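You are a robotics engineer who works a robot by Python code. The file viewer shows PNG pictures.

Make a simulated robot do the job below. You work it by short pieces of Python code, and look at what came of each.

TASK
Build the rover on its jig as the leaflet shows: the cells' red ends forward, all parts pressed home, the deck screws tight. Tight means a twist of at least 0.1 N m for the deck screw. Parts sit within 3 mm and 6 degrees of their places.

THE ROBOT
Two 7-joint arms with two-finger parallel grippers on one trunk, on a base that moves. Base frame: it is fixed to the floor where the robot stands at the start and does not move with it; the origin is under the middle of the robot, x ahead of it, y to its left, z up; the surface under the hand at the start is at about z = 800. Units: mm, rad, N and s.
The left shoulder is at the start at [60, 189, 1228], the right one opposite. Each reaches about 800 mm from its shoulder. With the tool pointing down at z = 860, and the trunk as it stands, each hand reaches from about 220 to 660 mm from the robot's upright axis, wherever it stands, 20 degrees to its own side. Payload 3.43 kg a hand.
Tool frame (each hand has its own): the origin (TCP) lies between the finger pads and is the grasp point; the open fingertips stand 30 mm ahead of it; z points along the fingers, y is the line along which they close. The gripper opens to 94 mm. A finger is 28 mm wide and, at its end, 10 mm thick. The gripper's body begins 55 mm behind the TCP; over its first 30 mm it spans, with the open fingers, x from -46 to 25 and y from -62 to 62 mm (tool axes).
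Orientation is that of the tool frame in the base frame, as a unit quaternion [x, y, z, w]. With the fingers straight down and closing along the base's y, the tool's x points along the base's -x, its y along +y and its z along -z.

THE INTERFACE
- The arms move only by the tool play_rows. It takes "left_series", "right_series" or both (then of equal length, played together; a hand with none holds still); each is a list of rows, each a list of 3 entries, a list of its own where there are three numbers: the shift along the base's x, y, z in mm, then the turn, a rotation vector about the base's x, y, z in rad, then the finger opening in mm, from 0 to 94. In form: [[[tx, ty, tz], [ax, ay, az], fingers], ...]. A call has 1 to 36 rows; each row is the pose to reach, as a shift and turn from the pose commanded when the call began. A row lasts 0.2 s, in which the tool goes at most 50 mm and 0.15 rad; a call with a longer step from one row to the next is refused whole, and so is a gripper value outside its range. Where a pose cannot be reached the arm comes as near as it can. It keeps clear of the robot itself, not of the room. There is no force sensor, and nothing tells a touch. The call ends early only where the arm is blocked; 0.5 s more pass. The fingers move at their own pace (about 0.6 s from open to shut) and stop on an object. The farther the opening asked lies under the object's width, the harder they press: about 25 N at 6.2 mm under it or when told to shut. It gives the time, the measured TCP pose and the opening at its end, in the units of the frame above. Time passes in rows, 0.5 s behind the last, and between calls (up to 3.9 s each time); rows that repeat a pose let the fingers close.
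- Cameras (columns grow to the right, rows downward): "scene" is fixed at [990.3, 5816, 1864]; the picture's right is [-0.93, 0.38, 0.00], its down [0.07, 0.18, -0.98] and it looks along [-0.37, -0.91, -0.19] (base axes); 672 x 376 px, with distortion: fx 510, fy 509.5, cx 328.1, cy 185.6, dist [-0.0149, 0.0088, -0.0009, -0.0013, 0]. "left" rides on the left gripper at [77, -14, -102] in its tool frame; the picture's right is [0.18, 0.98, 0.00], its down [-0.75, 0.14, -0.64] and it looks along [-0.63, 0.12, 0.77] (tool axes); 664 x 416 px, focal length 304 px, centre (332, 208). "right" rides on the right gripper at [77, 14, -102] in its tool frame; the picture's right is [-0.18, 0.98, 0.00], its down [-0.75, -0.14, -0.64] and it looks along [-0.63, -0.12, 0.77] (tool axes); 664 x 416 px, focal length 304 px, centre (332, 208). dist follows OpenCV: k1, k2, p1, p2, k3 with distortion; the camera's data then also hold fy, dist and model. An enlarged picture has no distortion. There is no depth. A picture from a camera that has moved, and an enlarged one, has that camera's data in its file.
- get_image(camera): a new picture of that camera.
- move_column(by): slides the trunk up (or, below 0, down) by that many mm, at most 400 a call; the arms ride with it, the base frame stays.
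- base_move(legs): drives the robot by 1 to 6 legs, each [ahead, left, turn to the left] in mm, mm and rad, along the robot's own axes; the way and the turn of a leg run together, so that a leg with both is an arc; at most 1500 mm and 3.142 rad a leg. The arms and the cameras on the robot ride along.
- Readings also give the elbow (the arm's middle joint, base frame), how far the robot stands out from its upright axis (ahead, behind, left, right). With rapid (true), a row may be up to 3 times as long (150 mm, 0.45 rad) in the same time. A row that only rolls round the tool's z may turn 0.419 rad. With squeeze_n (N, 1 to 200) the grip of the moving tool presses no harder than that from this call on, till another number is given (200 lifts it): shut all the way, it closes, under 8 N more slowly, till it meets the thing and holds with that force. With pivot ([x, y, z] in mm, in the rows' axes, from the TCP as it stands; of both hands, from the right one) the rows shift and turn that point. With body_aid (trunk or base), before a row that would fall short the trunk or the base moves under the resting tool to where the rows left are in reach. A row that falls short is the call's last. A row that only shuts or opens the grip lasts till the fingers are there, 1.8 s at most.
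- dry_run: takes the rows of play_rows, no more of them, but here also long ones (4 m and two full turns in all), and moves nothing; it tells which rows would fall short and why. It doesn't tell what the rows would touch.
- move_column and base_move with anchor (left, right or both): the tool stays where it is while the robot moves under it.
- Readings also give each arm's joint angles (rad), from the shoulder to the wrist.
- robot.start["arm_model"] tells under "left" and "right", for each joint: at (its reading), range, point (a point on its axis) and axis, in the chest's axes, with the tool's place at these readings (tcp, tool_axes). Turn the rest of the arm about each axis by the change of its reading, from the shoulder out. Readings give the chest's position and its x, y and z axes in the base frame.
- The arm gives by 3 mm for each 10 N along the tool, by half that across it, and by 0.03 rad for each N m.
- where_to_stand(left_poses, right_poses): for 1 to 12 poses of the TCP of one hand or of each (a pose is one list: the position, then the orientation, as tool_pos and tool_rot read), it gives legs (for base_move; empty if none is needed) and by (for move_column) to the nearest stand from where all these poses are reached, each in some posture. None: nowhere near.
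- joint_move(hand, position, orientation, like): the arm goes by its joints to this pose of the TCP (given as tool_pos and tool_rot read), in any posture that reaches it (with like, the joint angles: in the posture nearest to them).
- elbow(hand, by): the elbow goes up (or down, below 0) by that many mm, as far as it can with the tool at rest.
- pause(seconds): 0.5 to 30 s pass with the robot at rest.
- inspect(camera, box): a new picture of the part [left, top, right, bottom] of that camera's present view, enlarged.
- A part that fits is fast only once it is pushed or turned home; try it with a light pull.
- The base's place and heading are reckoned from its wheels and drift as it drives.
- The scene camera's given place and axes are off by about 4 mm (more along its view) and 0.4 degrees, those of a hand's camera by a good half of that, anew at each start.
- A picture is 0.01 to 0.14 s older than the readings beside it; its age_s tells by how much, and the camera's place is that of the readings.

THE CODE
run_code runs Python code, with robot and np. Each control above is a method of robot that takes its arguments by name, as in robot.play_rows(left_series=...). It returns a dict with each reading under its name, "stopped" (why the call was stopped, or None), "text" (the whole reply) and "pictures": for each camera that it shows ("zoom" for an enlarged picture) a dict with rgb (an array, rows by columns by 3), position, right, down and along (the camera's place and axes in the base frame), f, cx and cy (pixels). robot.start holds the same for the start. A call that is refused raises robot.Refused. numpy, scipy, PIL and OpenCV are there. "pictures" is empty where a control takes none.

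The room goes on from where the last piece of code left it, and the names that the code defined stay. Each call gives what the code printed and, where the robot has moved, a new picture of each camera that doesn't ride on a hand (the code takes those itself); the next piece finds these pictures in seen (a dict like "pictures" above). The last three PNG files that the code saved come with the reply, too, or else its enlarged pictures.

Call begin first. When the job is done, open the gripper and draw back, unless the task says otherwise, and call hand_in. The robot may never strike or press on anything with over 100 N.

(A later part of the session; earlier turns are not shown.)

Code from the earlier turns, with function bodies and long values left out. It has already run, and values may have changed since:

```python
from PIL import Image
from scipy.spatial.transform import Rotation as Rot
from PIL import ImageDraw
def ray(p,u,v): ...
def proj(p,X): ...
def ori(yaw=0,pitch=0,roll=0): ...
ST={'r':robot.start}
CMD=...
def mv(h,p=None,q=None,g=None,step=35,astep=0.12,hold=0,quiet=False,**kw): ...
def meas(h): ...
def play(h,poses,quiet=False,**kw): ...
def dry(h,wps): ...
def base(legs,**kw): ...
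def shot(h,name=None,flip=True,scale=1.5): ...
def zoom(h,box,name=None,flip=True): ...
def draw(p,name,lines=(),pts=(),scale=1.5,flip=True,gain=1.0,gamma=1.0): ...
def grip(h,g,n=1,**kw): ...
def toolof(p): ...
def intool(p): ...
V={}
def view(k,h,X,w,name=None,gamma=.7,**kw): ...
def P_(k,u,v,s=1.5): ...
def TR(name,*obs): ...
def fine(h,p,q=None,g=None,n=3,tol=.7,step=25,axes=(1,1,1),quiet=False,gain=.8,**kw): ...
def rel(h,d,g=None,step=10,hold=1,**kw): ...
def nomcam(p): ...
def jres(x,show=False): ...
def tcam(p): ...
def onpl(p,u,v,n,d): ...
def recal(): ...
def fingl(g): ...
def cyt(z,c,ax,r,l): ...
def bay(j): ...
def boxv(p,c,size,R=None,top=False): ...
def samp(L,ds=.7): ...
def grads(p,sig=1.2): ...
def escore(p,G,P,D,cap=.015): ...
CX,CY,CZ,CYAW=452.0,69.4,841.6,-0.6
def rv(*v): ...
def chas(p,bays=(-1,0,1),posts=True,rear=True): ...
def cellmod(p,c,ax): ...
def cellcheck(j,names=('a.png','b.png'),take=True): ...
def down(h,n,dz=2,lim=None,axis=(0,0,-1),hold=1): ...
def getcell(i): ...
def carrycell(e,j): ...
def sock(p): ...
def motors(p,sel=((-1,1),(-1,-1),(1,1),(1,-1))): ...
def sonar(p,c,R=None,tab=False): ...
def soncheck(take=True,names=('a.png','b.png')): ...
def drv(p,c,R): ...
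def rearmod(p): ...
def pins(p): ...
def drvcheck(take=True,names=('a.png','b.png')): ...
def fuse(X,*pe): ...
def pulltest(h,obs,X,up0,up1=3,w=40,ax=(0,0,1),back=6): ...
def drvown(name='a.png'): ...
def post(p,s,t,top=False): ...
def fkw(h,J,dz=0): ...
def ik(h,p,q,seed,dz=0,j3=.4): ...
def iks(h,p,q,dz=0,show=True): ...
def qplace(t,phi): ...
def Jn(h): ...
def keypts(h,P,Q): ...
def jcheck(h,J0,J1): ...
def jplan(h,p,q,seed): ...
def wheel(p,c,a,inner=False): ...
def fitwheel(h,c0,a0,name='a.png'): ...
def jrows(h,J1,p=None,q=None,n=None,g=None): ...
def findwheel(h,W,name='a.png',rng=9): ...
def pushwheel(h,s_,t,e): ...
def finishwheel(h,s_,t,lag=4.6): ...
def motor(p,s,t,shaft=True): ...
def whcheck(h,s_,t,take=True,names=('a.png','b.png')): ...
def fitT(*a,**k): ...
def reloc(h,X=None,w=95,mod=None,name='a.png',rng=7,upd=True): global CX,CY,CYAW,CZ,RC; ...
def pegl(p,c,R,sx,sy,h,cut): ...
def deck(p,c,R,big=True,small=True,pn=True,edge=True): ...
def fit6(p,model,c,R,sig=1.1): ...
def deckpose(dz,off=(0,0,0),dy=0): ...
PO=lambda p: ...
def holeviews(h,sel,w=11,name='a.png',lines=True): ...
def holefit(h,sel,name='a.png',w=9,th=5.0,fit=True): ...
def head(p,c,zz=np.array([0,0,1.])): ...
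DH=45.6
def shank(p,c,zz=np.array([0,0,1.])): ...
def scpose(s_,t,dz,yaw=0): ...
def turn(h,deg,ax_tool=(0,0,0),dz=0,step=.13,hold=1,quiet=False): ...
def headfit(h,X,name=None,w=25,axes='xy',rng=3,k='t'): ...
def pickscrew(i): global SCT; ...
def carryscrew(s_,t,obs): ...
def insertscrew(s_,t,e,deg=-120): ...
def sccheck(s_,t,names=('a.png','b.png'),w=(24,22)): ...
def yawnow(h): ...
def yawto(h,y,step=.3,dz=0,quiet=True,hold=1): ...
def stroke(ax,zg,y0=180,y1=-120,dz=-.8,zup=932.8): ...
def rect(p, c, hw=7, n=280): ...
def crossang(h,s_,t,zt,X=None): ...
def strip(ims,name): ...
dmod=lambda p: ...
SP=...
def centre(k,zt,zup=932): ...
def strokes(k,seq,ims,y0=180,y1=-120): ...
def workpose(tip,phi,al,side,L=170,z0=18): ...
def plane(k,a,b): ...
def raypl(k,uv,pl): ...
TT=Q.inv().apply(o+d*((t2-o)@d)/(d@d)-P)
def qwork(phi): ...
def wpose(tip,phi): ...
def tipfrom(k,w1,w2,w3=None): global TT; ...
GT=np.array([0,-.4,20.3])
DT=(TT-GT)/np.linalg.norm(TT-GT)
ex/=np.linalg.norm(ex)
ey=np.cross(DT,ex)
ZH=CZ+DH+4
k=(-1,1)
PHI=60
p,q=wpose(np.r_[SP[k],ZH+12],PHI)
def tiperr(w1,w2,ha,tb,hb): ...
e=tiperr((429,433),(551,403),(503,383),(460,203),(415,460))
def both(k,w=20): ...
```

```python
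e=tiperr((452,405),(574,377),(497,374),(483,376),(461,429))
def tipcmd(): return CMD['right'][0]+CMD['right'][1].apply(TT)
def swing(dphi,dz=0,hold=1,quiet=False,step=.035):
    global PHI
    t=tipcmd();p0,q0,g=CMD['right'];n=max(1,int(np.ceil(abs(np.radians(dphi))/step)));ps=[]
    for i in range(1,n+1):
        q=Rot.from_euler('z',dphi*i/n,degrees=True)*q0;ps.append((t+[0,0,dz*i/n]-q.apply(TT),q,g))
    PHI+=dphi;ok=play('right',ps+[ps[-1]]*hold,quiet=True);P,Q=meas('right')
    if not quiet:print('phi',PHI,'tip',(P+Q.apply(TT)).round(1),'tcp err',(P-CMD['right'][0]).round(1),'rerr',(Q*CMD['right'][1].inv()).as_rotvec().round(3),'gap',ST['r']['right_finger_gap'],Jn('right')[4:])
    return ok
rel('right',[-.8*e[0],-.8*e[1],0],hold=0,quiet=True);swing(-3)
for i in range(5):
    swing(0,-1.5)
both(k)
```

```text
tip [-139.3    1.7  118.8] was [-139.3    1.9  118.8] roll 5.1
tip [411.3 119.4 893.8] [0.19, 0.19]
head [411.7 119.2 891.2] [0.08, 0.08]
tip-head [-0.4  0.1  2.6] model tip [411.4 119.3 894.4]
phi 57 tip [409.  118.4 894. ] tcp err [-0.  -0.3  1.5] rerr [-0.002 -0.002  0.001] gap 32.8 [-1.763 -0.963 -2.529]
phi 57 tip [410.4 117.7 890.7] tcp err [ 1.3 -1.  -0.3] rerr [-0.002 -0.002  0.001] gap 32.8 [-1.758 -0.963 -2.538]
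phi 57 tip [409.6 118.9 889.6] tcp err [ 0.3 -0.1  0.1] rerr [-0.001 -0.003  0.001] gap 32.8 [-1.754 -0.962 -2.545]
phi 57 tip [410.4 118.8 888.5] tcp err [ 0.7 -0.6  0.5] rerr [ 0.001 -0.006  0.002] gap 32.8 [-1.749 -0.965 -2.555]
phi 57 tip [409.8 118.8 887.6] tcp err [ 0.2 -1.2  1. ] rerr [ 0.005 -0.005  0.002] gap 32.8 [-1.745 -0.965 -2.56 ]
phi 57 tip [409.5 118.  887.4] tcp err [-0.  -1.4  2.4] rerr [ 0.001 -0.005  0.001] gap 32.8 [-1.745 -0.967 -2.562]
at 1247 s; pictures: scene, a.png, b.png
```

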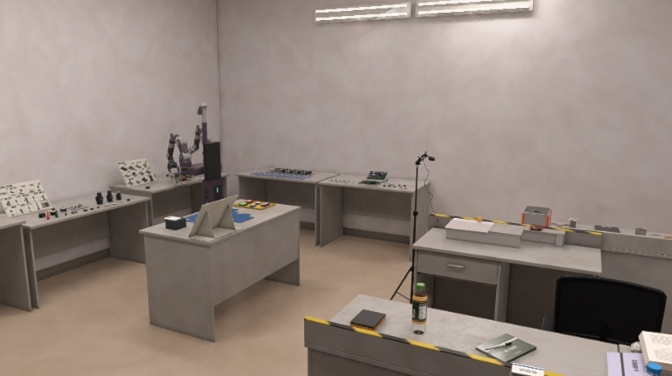

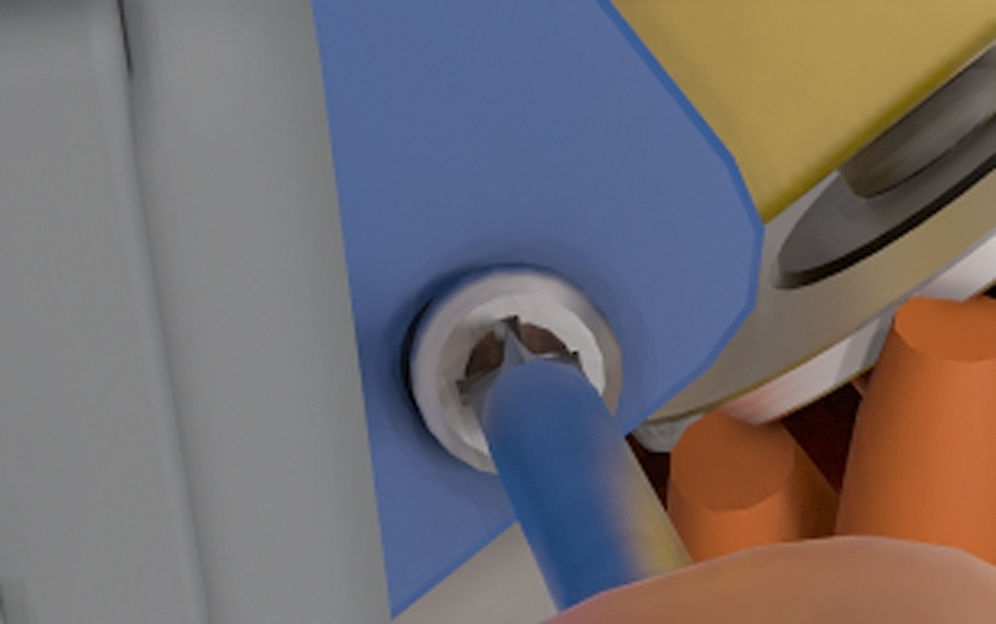

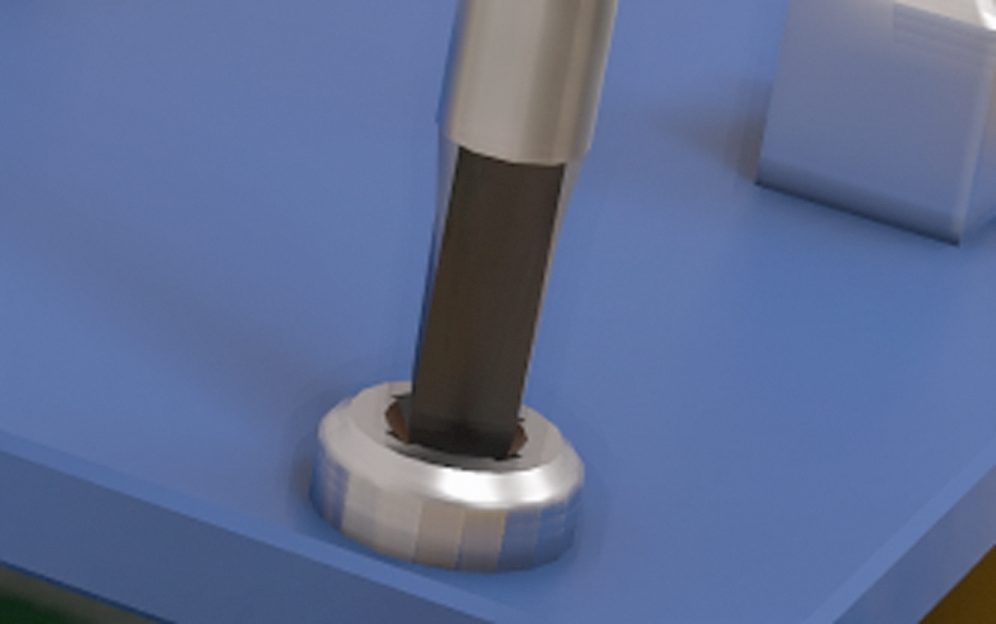

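```python
def snap(k,hw=11,n=330):
    z=view('s','right',np.r_[SP[k],ZH],25);P,Q=toolof(z);c=np.r_[SP[k]+[1.5,2],ZH]
    im=Image.fromarray((255*(np.clip(rect(z,c,hw,n),0,255)/255)**.7).astype(np.uint8));ImageDraw.Draw(im).text((3,3),str(PHI),fill='yellow')
    zb=view('sb','left',np.r_[SP[k]+[1.5,1.5],ZH+3],16);b=draw(zb,None,gamma=.7,scale=n/416).crop((100,0,100+n,n))
    return np.vstack([np.array(im),np.array(b)])
ims=[snap(k)]
for i in range(4):
    swing(-4,hold=2);ims.append(snap(k))
strip(ims,'a.png')
pa=shot('right','b.png')
```

```text
phi 53 tip [409.8 119.  886.8] tcp err [ 0.5 -1.1  1.7] rerr [ 0.005 -0.003  0.002] gap 32.6 [-1.665 -0.93  -2.578]
phi 49 tip [411.1 119.6 886.1] tcp err [ 1.4 -0.5  1. ] rerr [ 0.005 -0.006  0.001] gap 32.6 [-1.574 -0.897 -2.608]
phi 45 tip [411.1 119.7 886.9] tcp err [ 0.8 -0.3  1.8] rerr [ 0.004 -0.009  0.002] gap 32.6 [-1.478 -0.864 -2.637]
phi 41 tip [410.2 120.1 886.9] tcp err [-0.2  0.5  1.8] rerr [ 0.002 -0.01   0.006] gap 32.6 [-1.377 -0.836 -2.67 ]
at 1251 s; pictures: scene, a.png, b.png
```

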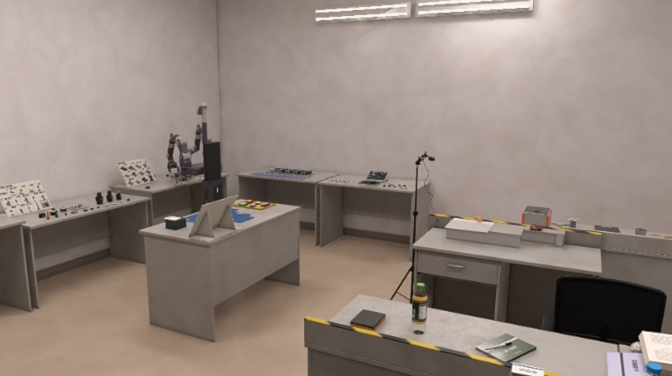

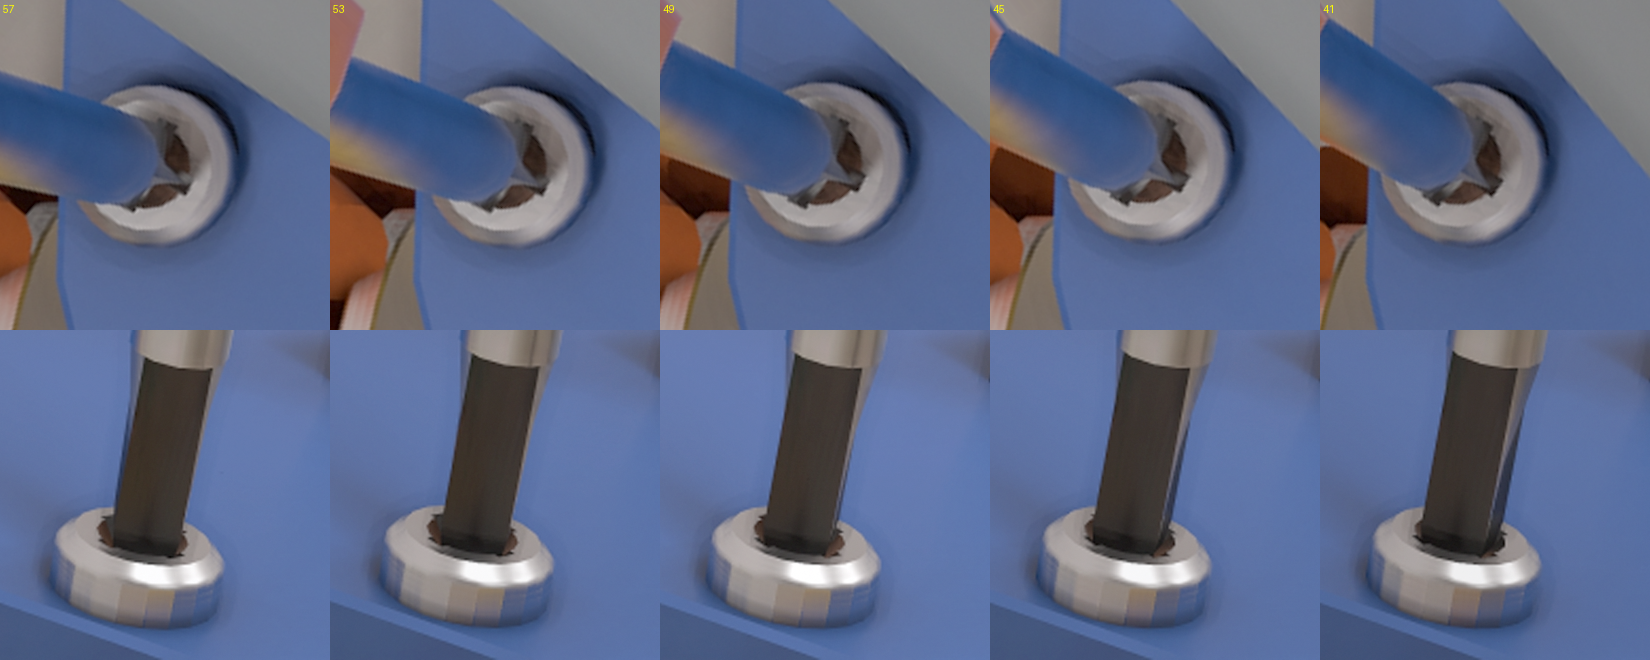

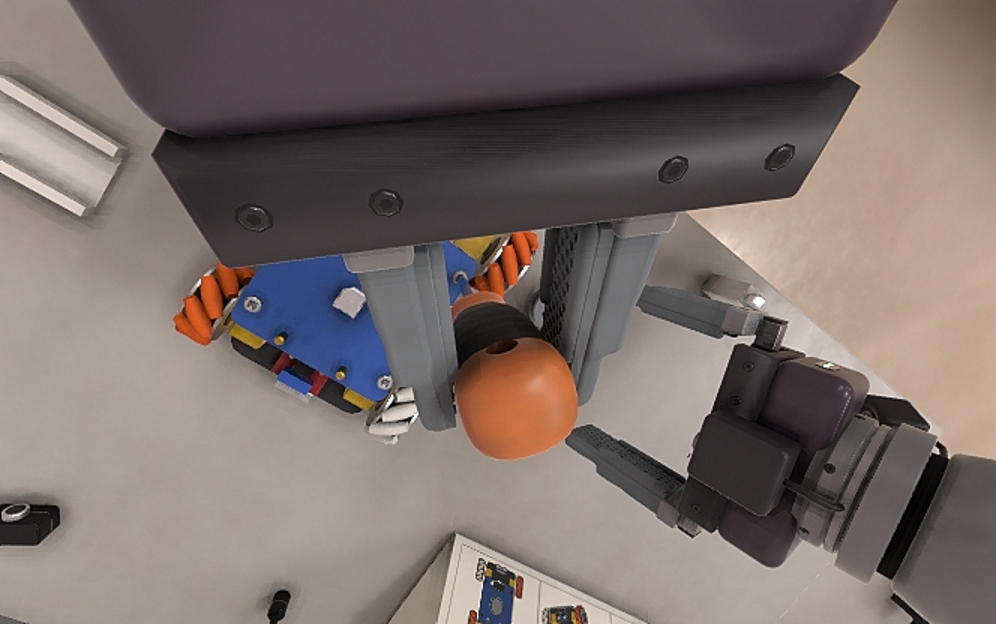

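```python
ims=ims[-1:]
for i in range(3):
    swing(-4,hold=2);ims.append(snap(k))
strip(ims,'a.png')
pa=shot('right','b.png')
```

```text
phi 37 tip [412.2 119.2 887.3] tcp err [ 1.2 -0.3  2.1] rerr [ 0.001 -0.013  0.006] gap 32.6 [-1.26  -0.808 -2.71 ]
phi 33 tip [411.  117.7 887.1] tcp err [ 0.2 -1.8  1.9] rerr [ 0.002 -0.011 -0.002] gap 32.4 [-1.138 -0.777 -2.74 ]
phi 29 tip [410.9 118.9 886.9] tcp err [0.6 0.1 1.8] rerr [-0.002 -0.009  0.001] gap 32.4 [-1.012 -0.749 -2.779]
at 1254 s; pictures: scene, a.png, b.png
```

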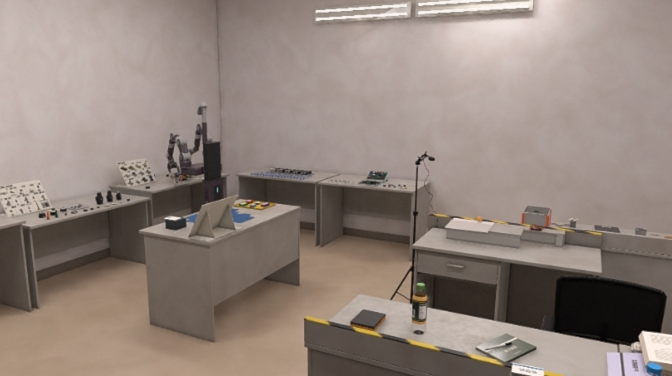

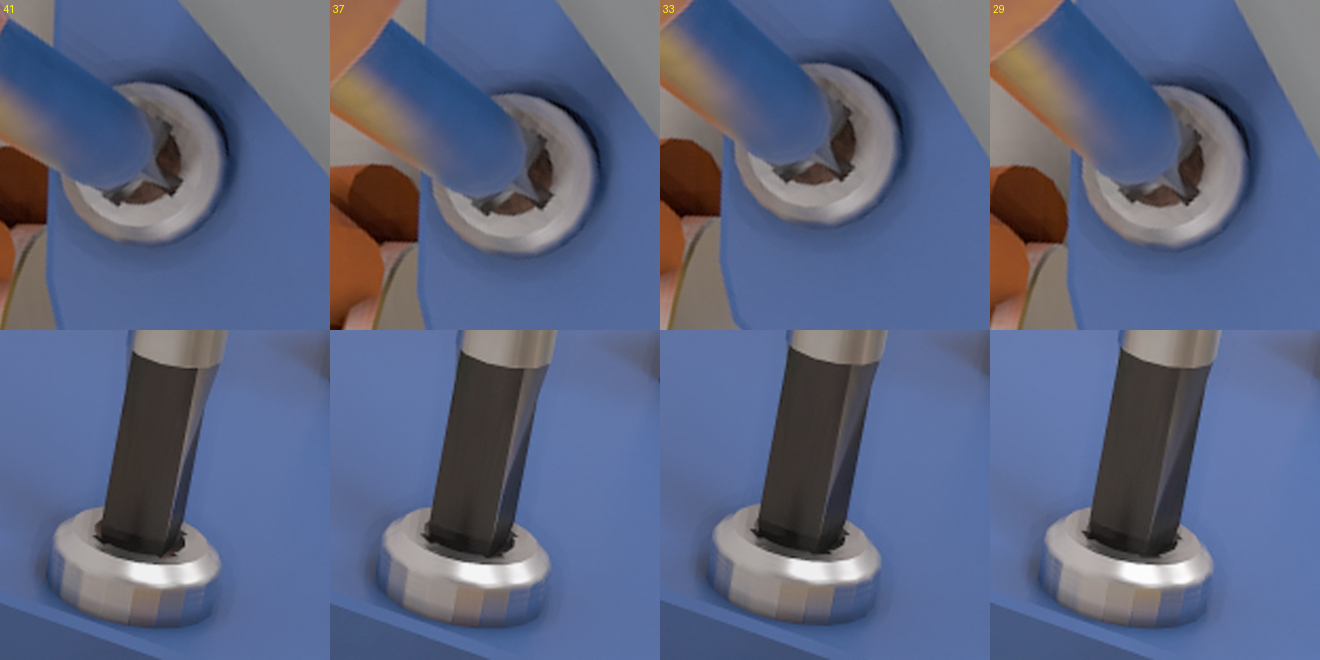

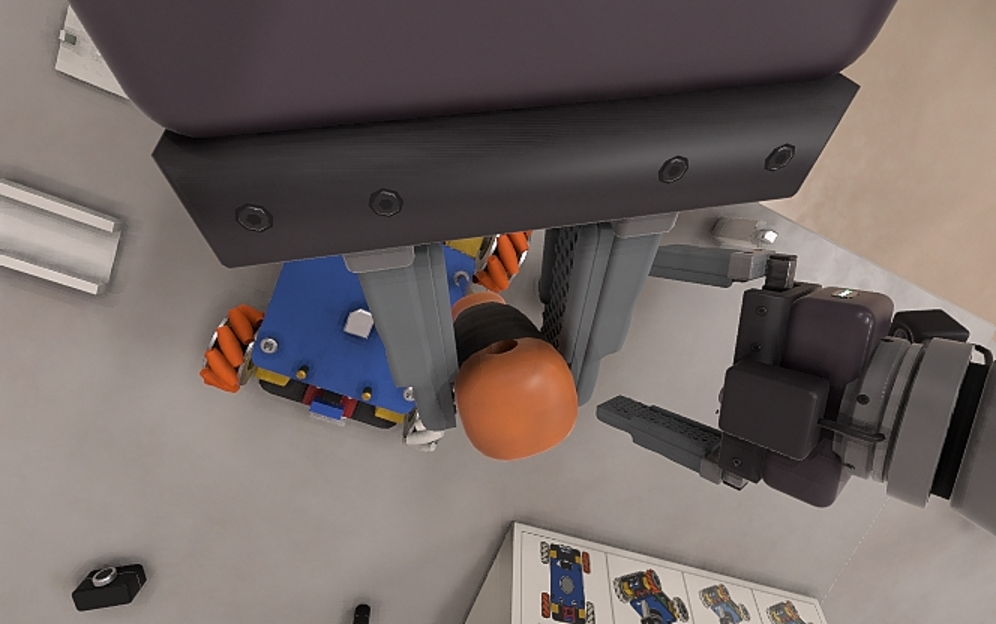

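```python
import cv2
HB=[664-590/1.5,416-385/1.5,664-430/1.5,416-285/1.5]
def hshot():
    return zoom('right',np.array(HB),None)
def holepos(z):
    im=z['rgb'][::-1,::-1].astype(float);sub=im[200:330,200:420];m=(sub.sum(2)<np.percentile(sub.sum(2),50)*.62)&(sub[...,0]>1.5*sub[...,2])
    from scipy.ndimage import label,binary_opening
    m=binary_opening(m,iterations=2);l,n=label(m);s=np.bincount(l.ravel())[1:].argmax()+1;y,x=np.nonzero(l==s);return np.array([x.mean()+200,y.mean()+200]).round(1),len(x)
hs=[hshot()];ims=ims[-1:]
for i in range(3):
    swing(-4.5,hold=2);ims.append(snap(k));hs.append(hshot())
swing(7,hold=2);ims.append(snap(k));hs.append(hshot())
strip(ims,'a.png')
Image.fromarray(np.hstack([draw(z,None,gamma=.7,scale=1) for z in hs[-2:]])).save('b.png')
print([holepos(z) for z in hs])
```

```text
phi 24.5 tip [411.7 117.3 886.8] tcp err [ 1.6 -1.9  1.7] rerr [ 0.    -0.008  0.003] gap 32.4 [-0.864 -0.719 -2.819]
phi 20.0 tip [411.5 118.  887. ] tcp err [ 2.2 -1.1  2. ] rerr [-0.001 -0.004  0.008] gap 32.4 [-0.707 -0.688 -2.864]
phi 15.5 tip [410.4 118.8 887.1] tcp err [0.5 0.  2. ] rerr [-0.003 -0.006  0.006] gap 32.4 [-0.518 -0.66  -2.932]
phi 22.5 tip [409.8 117.6 885.9] tcp err [-0.4 -1.1  0.8] rerr [-0.002 -0.008 -0.002] gap 32.4 [-0.782 -0.702 -2.847]
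[(array([312.2, 261.9]), 2880), (array([315.8, 261.4]), 2691), (array([318.7, 261.5]), 2400), (array([322.8, 261.5]), 2097), (array([318.5, 258.1]), 2508)]
at 1258 s; pictures: scene, a.png, b.png
```

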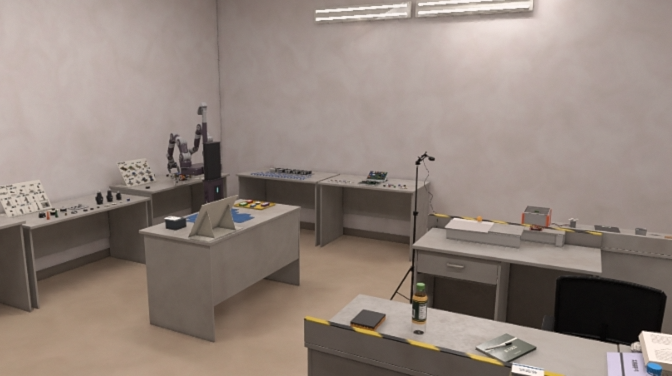

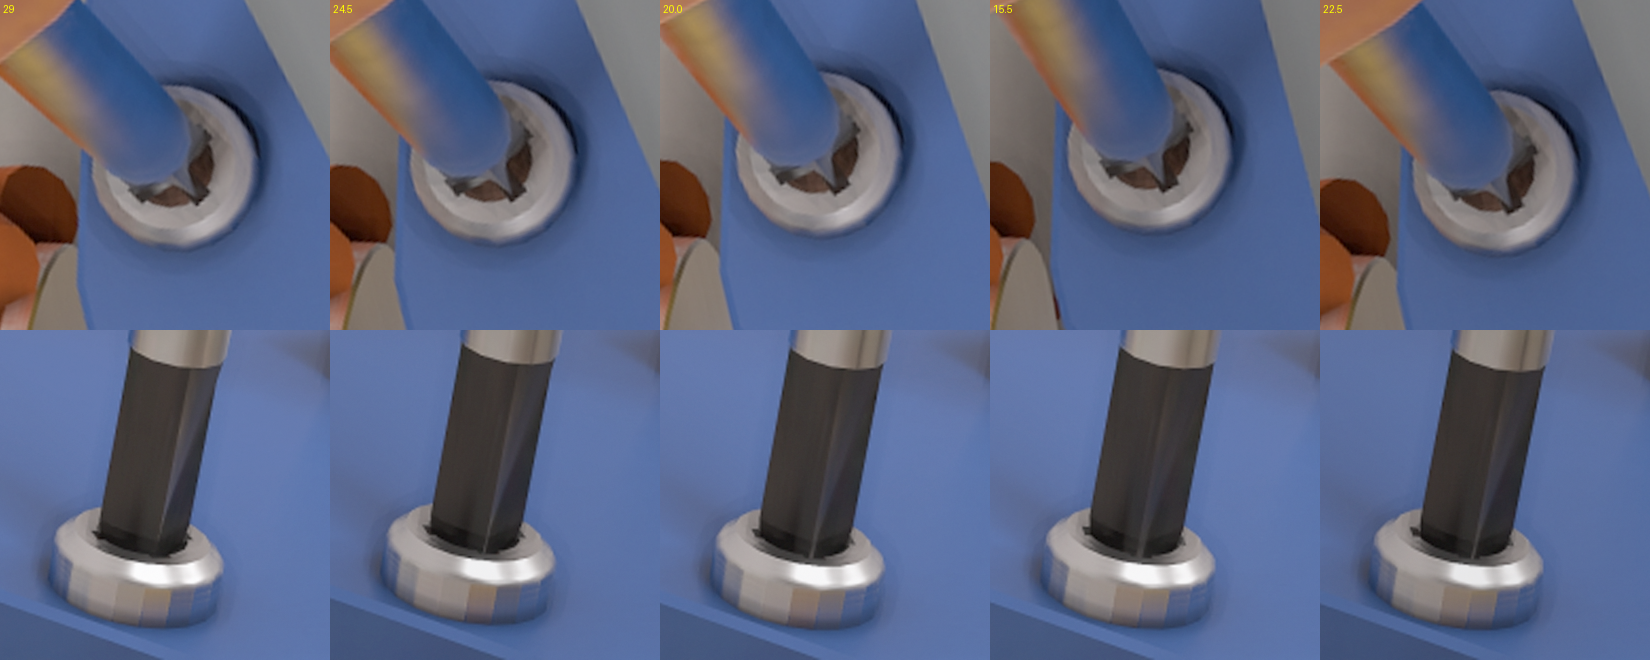

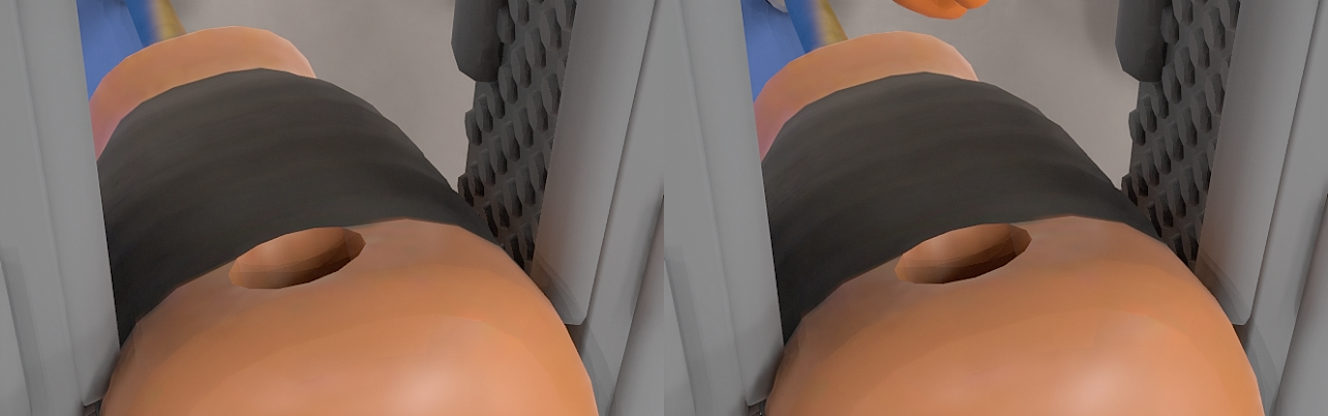

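```python
hs=[hshot()]
for i in range(4):
    swing(0,-1.5,hold=2)
hs.append(hshot())
swing(0,6.5,hold=2);hs.append(hshot())
Image.fromarray(np.hstack([draw(z,None,gamma=.7,scale=1) for z in hs])).save('b.png')
```

```text
phi 22.5 tip [409.8 117.3 885.8] tcp err [ 0.1 -1.1  2.3] rerr [-0.004 -0.006 -0.002] gap 32.4 [-0.785 -0.7   -2.843]
phi 22.5 tip [410.  117.4 885.8] tcp err [-0.7 -1.1  3.7] rerr [-0.004 -0.011 -0.001] gap 32.4 [-0.778 -0.707 -2.852]
phi 22.5 tip [410.4 117.6 885.8] tcp err [-0.7 -1.2  5.1] rerr [-0.002 -0.013 -0.002] gap 32.4 [-0.778 -0.709 -2.852]
phi 22.5 tip [410.7 117.5 885.8] tcp err [-0.7 -1.   6.6] rerr [-0.003 -0.014 -0.003] gap 32.4 [-0.775 -0.709 -2.854]
phi 22.5 tip [409.3 117.7 887. ] tcp err [-0.6 -0.5  1.4] rerr [-0.005 -0.007  0.001] gap 32.6 [-0.777 -0.693 -2.845]
at 1262 s; pictures: scene, b.png
```

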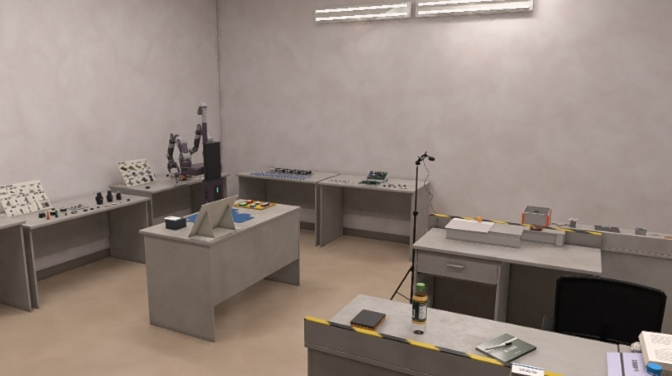

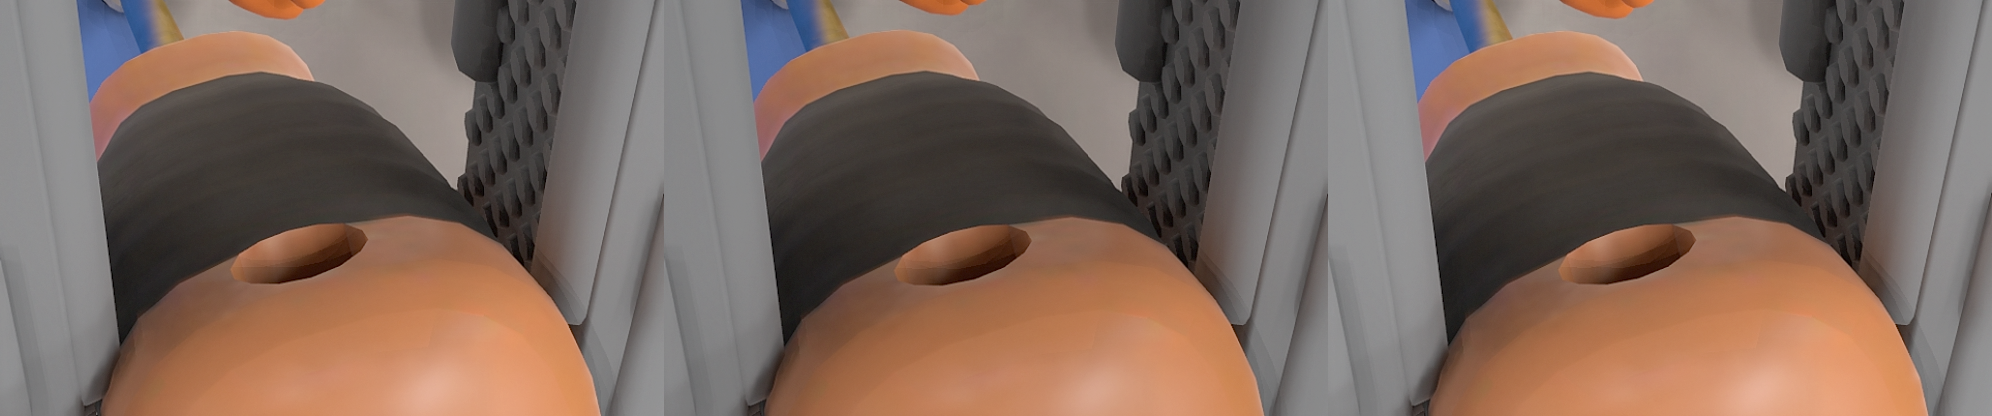

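```python
grip('right',0,3,squeeze_n=8)
hs=[hshot()];ims=[snap(k)]
for d in(-6,-2.5,-2.5):
    swing(d,hold=2);hs.append(hshot());ims.append(snap(k))
strip(ims,'a.png')
Image.fromarray(np.hstack([np.array(draw(z,None,gamma=.7,scale=1))[150:350,150:500] for z in hs])).save('b.png')
```

```text
right pos [ 393.4  111.1 1069.3] err [-0.4 -0.5  1.5] rerr [-0.008  0.001 -0.004] gap 33.1 J [0.197, -0.045, 0.511, 2.334, -0.782, -0.688, -2.838] t 1262.6
phi 16.5 tip [408.9 118.2 887.1] tcp err [-0.4 -0.2  1.6] rerr [-0.004 -0.003 -0.004] gap 32.5 [-0.552 -0.658 -2.915]
phi 14.0 tip [408.1 117.4 887.1] tcp err [-0.6 -0.5  1.6] rerr [-0.007 -0.     0.001] gap 32.5 [-0.456 -0.642 -2.95 ]
phi 11.5 tip [408.7 118.1 887.2] tcp err [-0.5 -0.4  1.7] rerr [-0.003 -0.003  0.001] gap 32.5 [-0.344 -0.634 -2.99 ]
at 1266 s; pictures: scene, a.png, b.png
```

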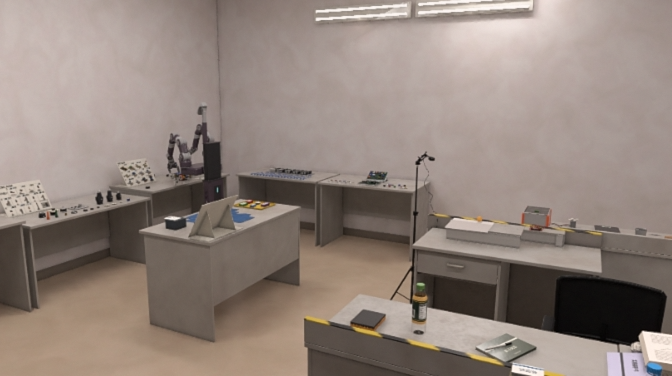

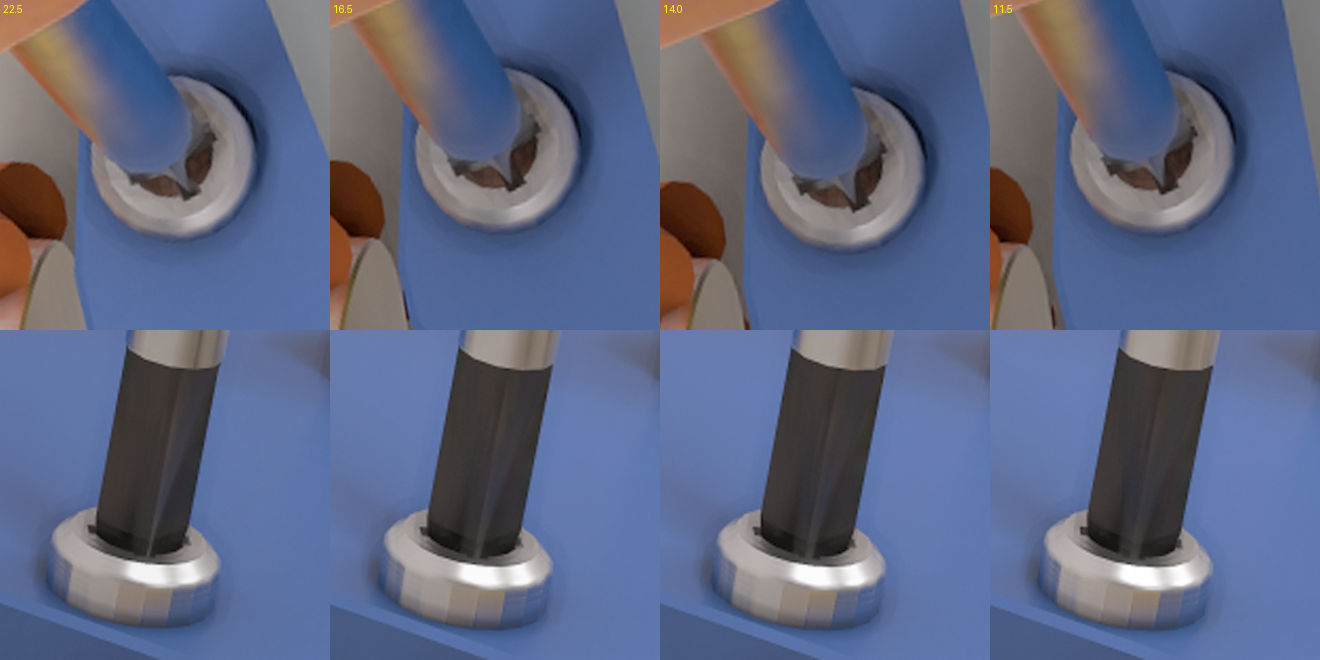

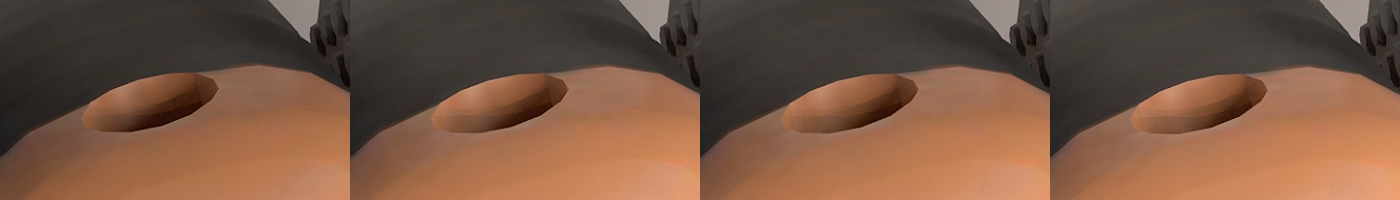

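```python
grip('right',0,2,squeeze_n=200,quiet=True)
swing(4,hold=1);swing(0,10,hold=1)
t=tipcmd();print(t)
r=dry('right',[wpose(t,ph) for ph in range(25,106,10)])
for ph in(60,80,102):
    J,e,er=ik('right',*wpose(t,ph),Jn('right'));print(ph,J.round(2),round(e,1))
swing(102-PHI,step=.08,hold=2)
both(k)
```

```text
phi 15.5 tip [409.5 117.6 887.3] tcp err [ 0.8 -1.3  1.8] rerr [-0.001  0.    -0.008] gap 32.3 [-0.508 -0.651 -2.927]
phi 15.5 tip [409.3 119.8 895.4] tcp err [ 0.4  0.3 -0.1] rerr [ 0.002 -0.001  0.002] gap 32.3 [-0.548 -0.625 -2.889]
[408.696 119.165 895.455]
every row is in reach
60 [ 0.43  0.22  0.4   1.99 -1.84 -1.01 -2.48] 0.0
80 [ 0.42  0.36  0.4   1.71 -2.14 -1.23 -2.43] 0.0
102 [ 0.35  0.53  0.4   1.38 -2.37 -1.5  -2.44] 0.0
phi 102.0 tip [409.5 118.8 896. ] tcp err [ 0.4 -0.7  0.5] rerr [ 0.002 -0.002 -0.004] gap 32.3 [-2.365 -1.473 -2.468]
at 1272 s; pictures: scene, a.png, b.png
```

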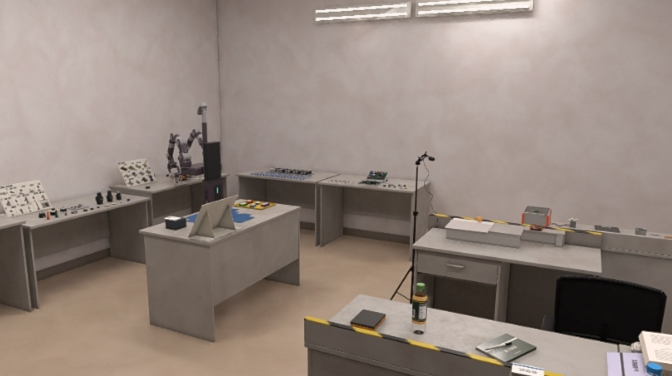

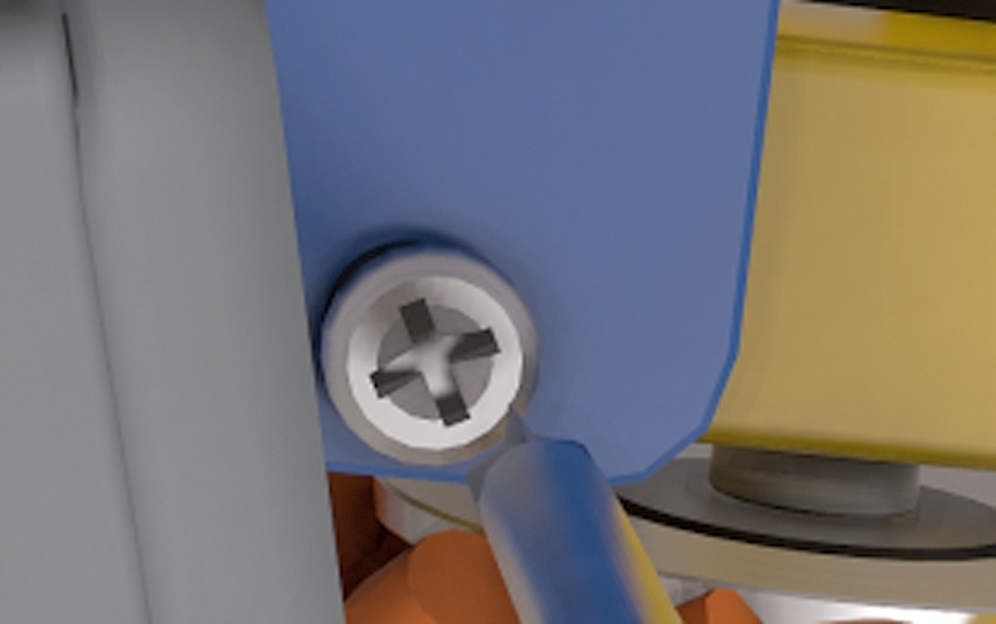

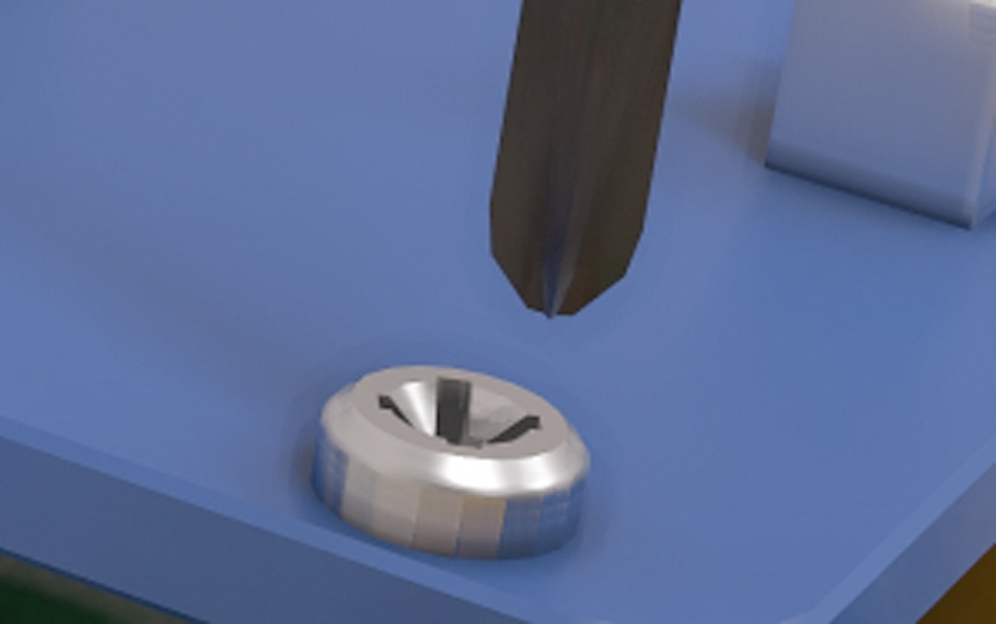

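```python
e=tiperr((467,474),(582,443),(435,362),(551,314),(460,408))
def newdir():
    global DT,ex,ey
    DT=(TT-GT)/np.linalg.norm(TT-GT);ex=np.cross([0,1,0],DT);ex/=np.linalg.norm(ex);ey=np.cross(DT,ex)
def place(t,phi,hold=2,step=5):
    global PHI
    PHI=phi;p,q=wpose(t,phi);return mv('right',p,q,step=step,astep=.06,hold=hold,quiet=True)
newdir();place(tipcmd()-e+[0,0,2.5],107);both(k)
```

```text
tip [-137.6    0.1  121.2] was [-139.3    1.7  118.8] roll 7.2
tip [408.3 122.3 898.1] [0.39, 0.39]
head [412.1 119.4 891.7] [0.36, 0.36]
tip-head [-3.9  2.9  6.4] model tip [408.5 122.7 896.5]
at 1273 s; pictures: scene, a.png, b.png
```

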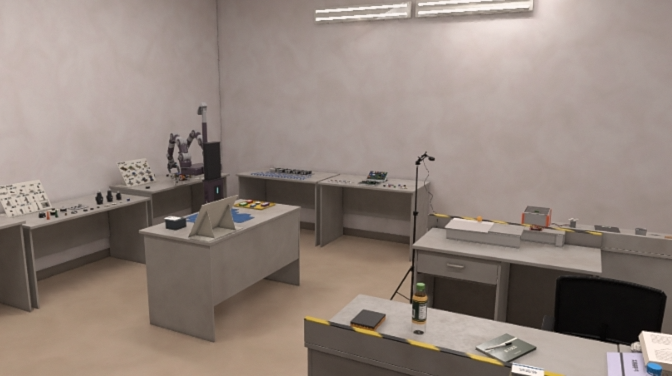

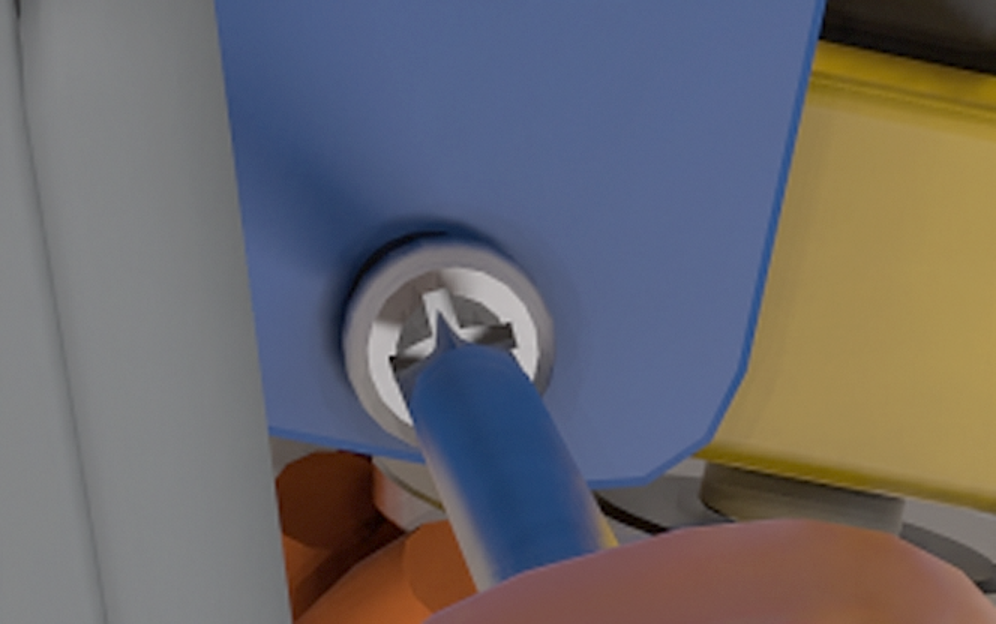

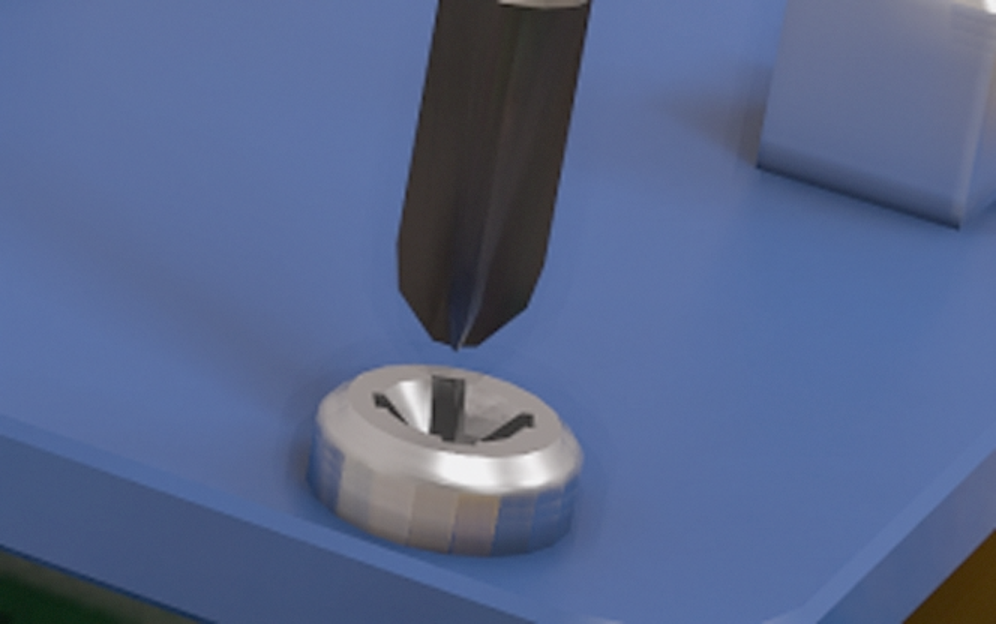

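```python
def seat(n,lim=1.6):
    for i in range(n):
        swing(0,-1.5)
        if meas('right')[0][2]-CMD['right'][0][2]>lim and i>2:break
def hcrop(z,n=330): return np.array(draw(z,None,gamma=.7,scale=1))[170:330,140:140+n]
def turnwatch(k,ds,first=True,name='a.png'):
    ims=[np.vstack([snap(k),hcrop(hshot())])] if first else []
    for d in ds:
        ok=swing(d,hold=1);ims.append(np.vstack([snap(k),hcrop(hshot())]))
        if not ok:break
    strip(ims,name)
seat(6)
grip('right',0,2,squeeze_n=8,quiet=True)
turnwatch(k,(-9,-7,-7))
```

```text
phi 107 tip [411.5 118.9 892.2] tcp err [ 1.1 -0.4  2.1] rerr [ 0.003 -0.    -0.   ] gap 32.3 [-2.414 -1.503 -2.496]
phi 107 tip [411.6 119.8 889.6] tcp err [1.3 0.5 1. ] rerr [ 0.003 -0.    -0.   ] gap 32.3 [-2.416 -1.501 -2.498]
phi 107 tip [410.3 120.3 888.1] tcp err [0.1 1.  1. ] rerr [ 0.003  0.001 -0.002] gap 32.3 [-2.416 -1.501 -2.499]
phi 107 tip [410.8 118.7 887.4] tcp err [ 0.5 -1.   1.8] rerr [ 0.005  0.    -0.002] gap 32.3 [-2.414 -1.499 -2.503]
phi 98 tip [410.7 117.9 886.8] tcp err [ 0.2 -1.   1.3] rerr [ 0.001 -0.002  0.007] gap 32.6 [-2.335 -1.398 -2.485]
phi 91 tip [412.4 117.2 887.2] tcp err [ 2.  -2.6  1.6] rerr [ 0.005 -0.     0.002] gap 32.6 [-2.262 -1.321 -2.471]
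phi 84 tip [411.7 117.7 886.4] tcp err [ 0.8 -1.1  0.9] rerr [ 0.    -0.003 -0.004] gap 32.6 [-2.175 -1.229 -2.475]
at 1280 s; pictures: scene, a.png
```

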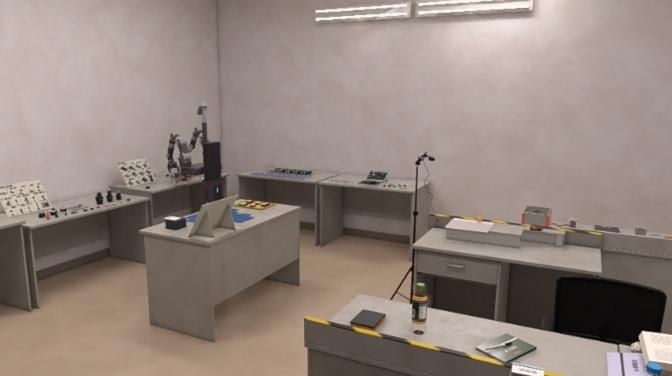

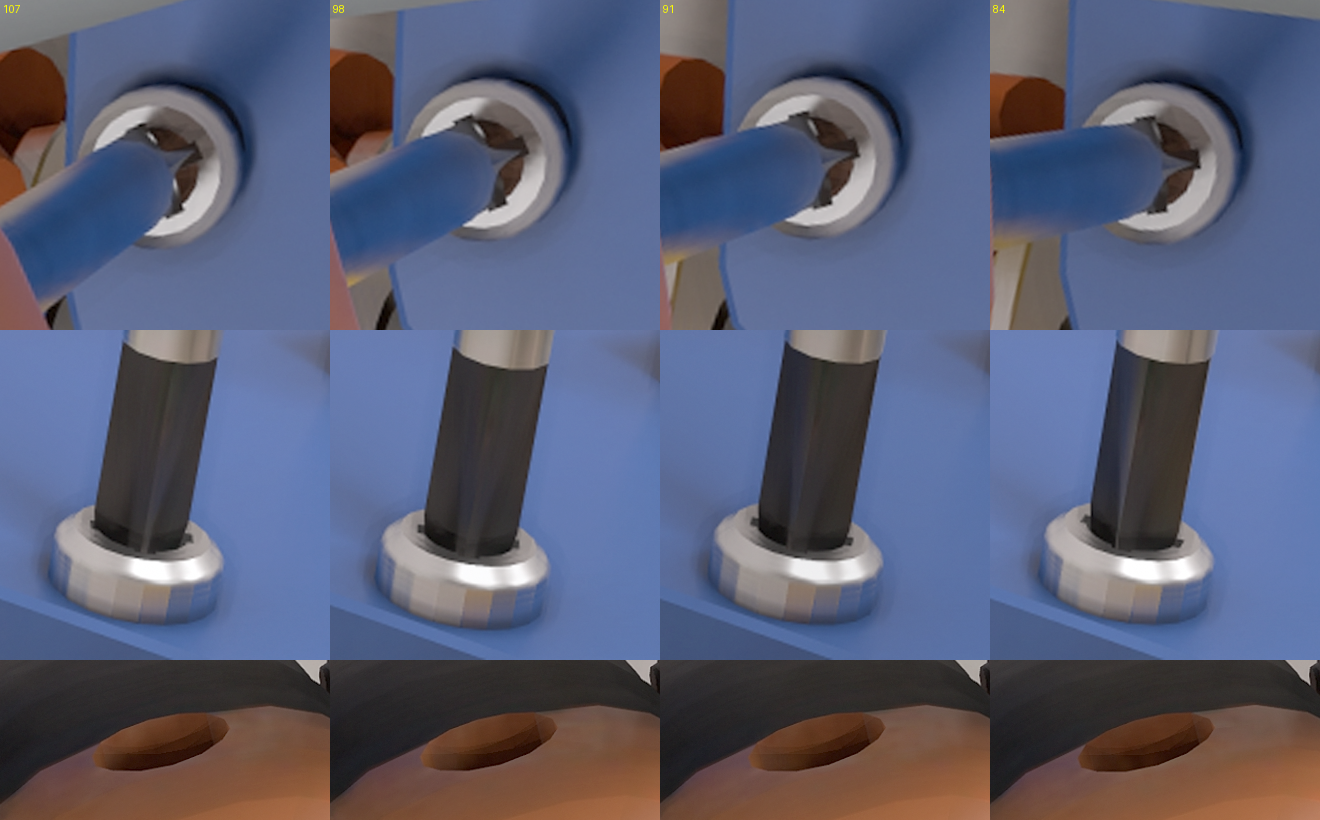

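```python
turnwatch(k,(-8,-8,-8,-8),first=False)
```

```text
phi 76 tip [411.7 117.9 887.8] tcp err [ 1.  -1.2  2.2] rerr [ 0.002 -0.003  0.   ] gap 32.9 [-2.073 -1.141 -2.482]
phi 68 tip [410.6 119.3 888.2] tcp err [0.  0.7 2.7] rerr [-0.001 -0.001  0.   ] gap 33.0 [-1.957 -1.054 -2.494]
phi 60 tip [411.3 118.4 887.1] tcp err [0.1 0.  1.5] rerr [-0.002 -0.005  0.   ] gap 33.2 [-1.813 -0.972 -2.529]
phi 52 tip [410.3 117.4 886.2] tcp err [-0.6 -0.4  0.7] rerr [-0.006 -0.004  0.004] gap 33.2 [-1.66  -0.894 -2.564]
at 1285 s; pictures: scene, a.png
```

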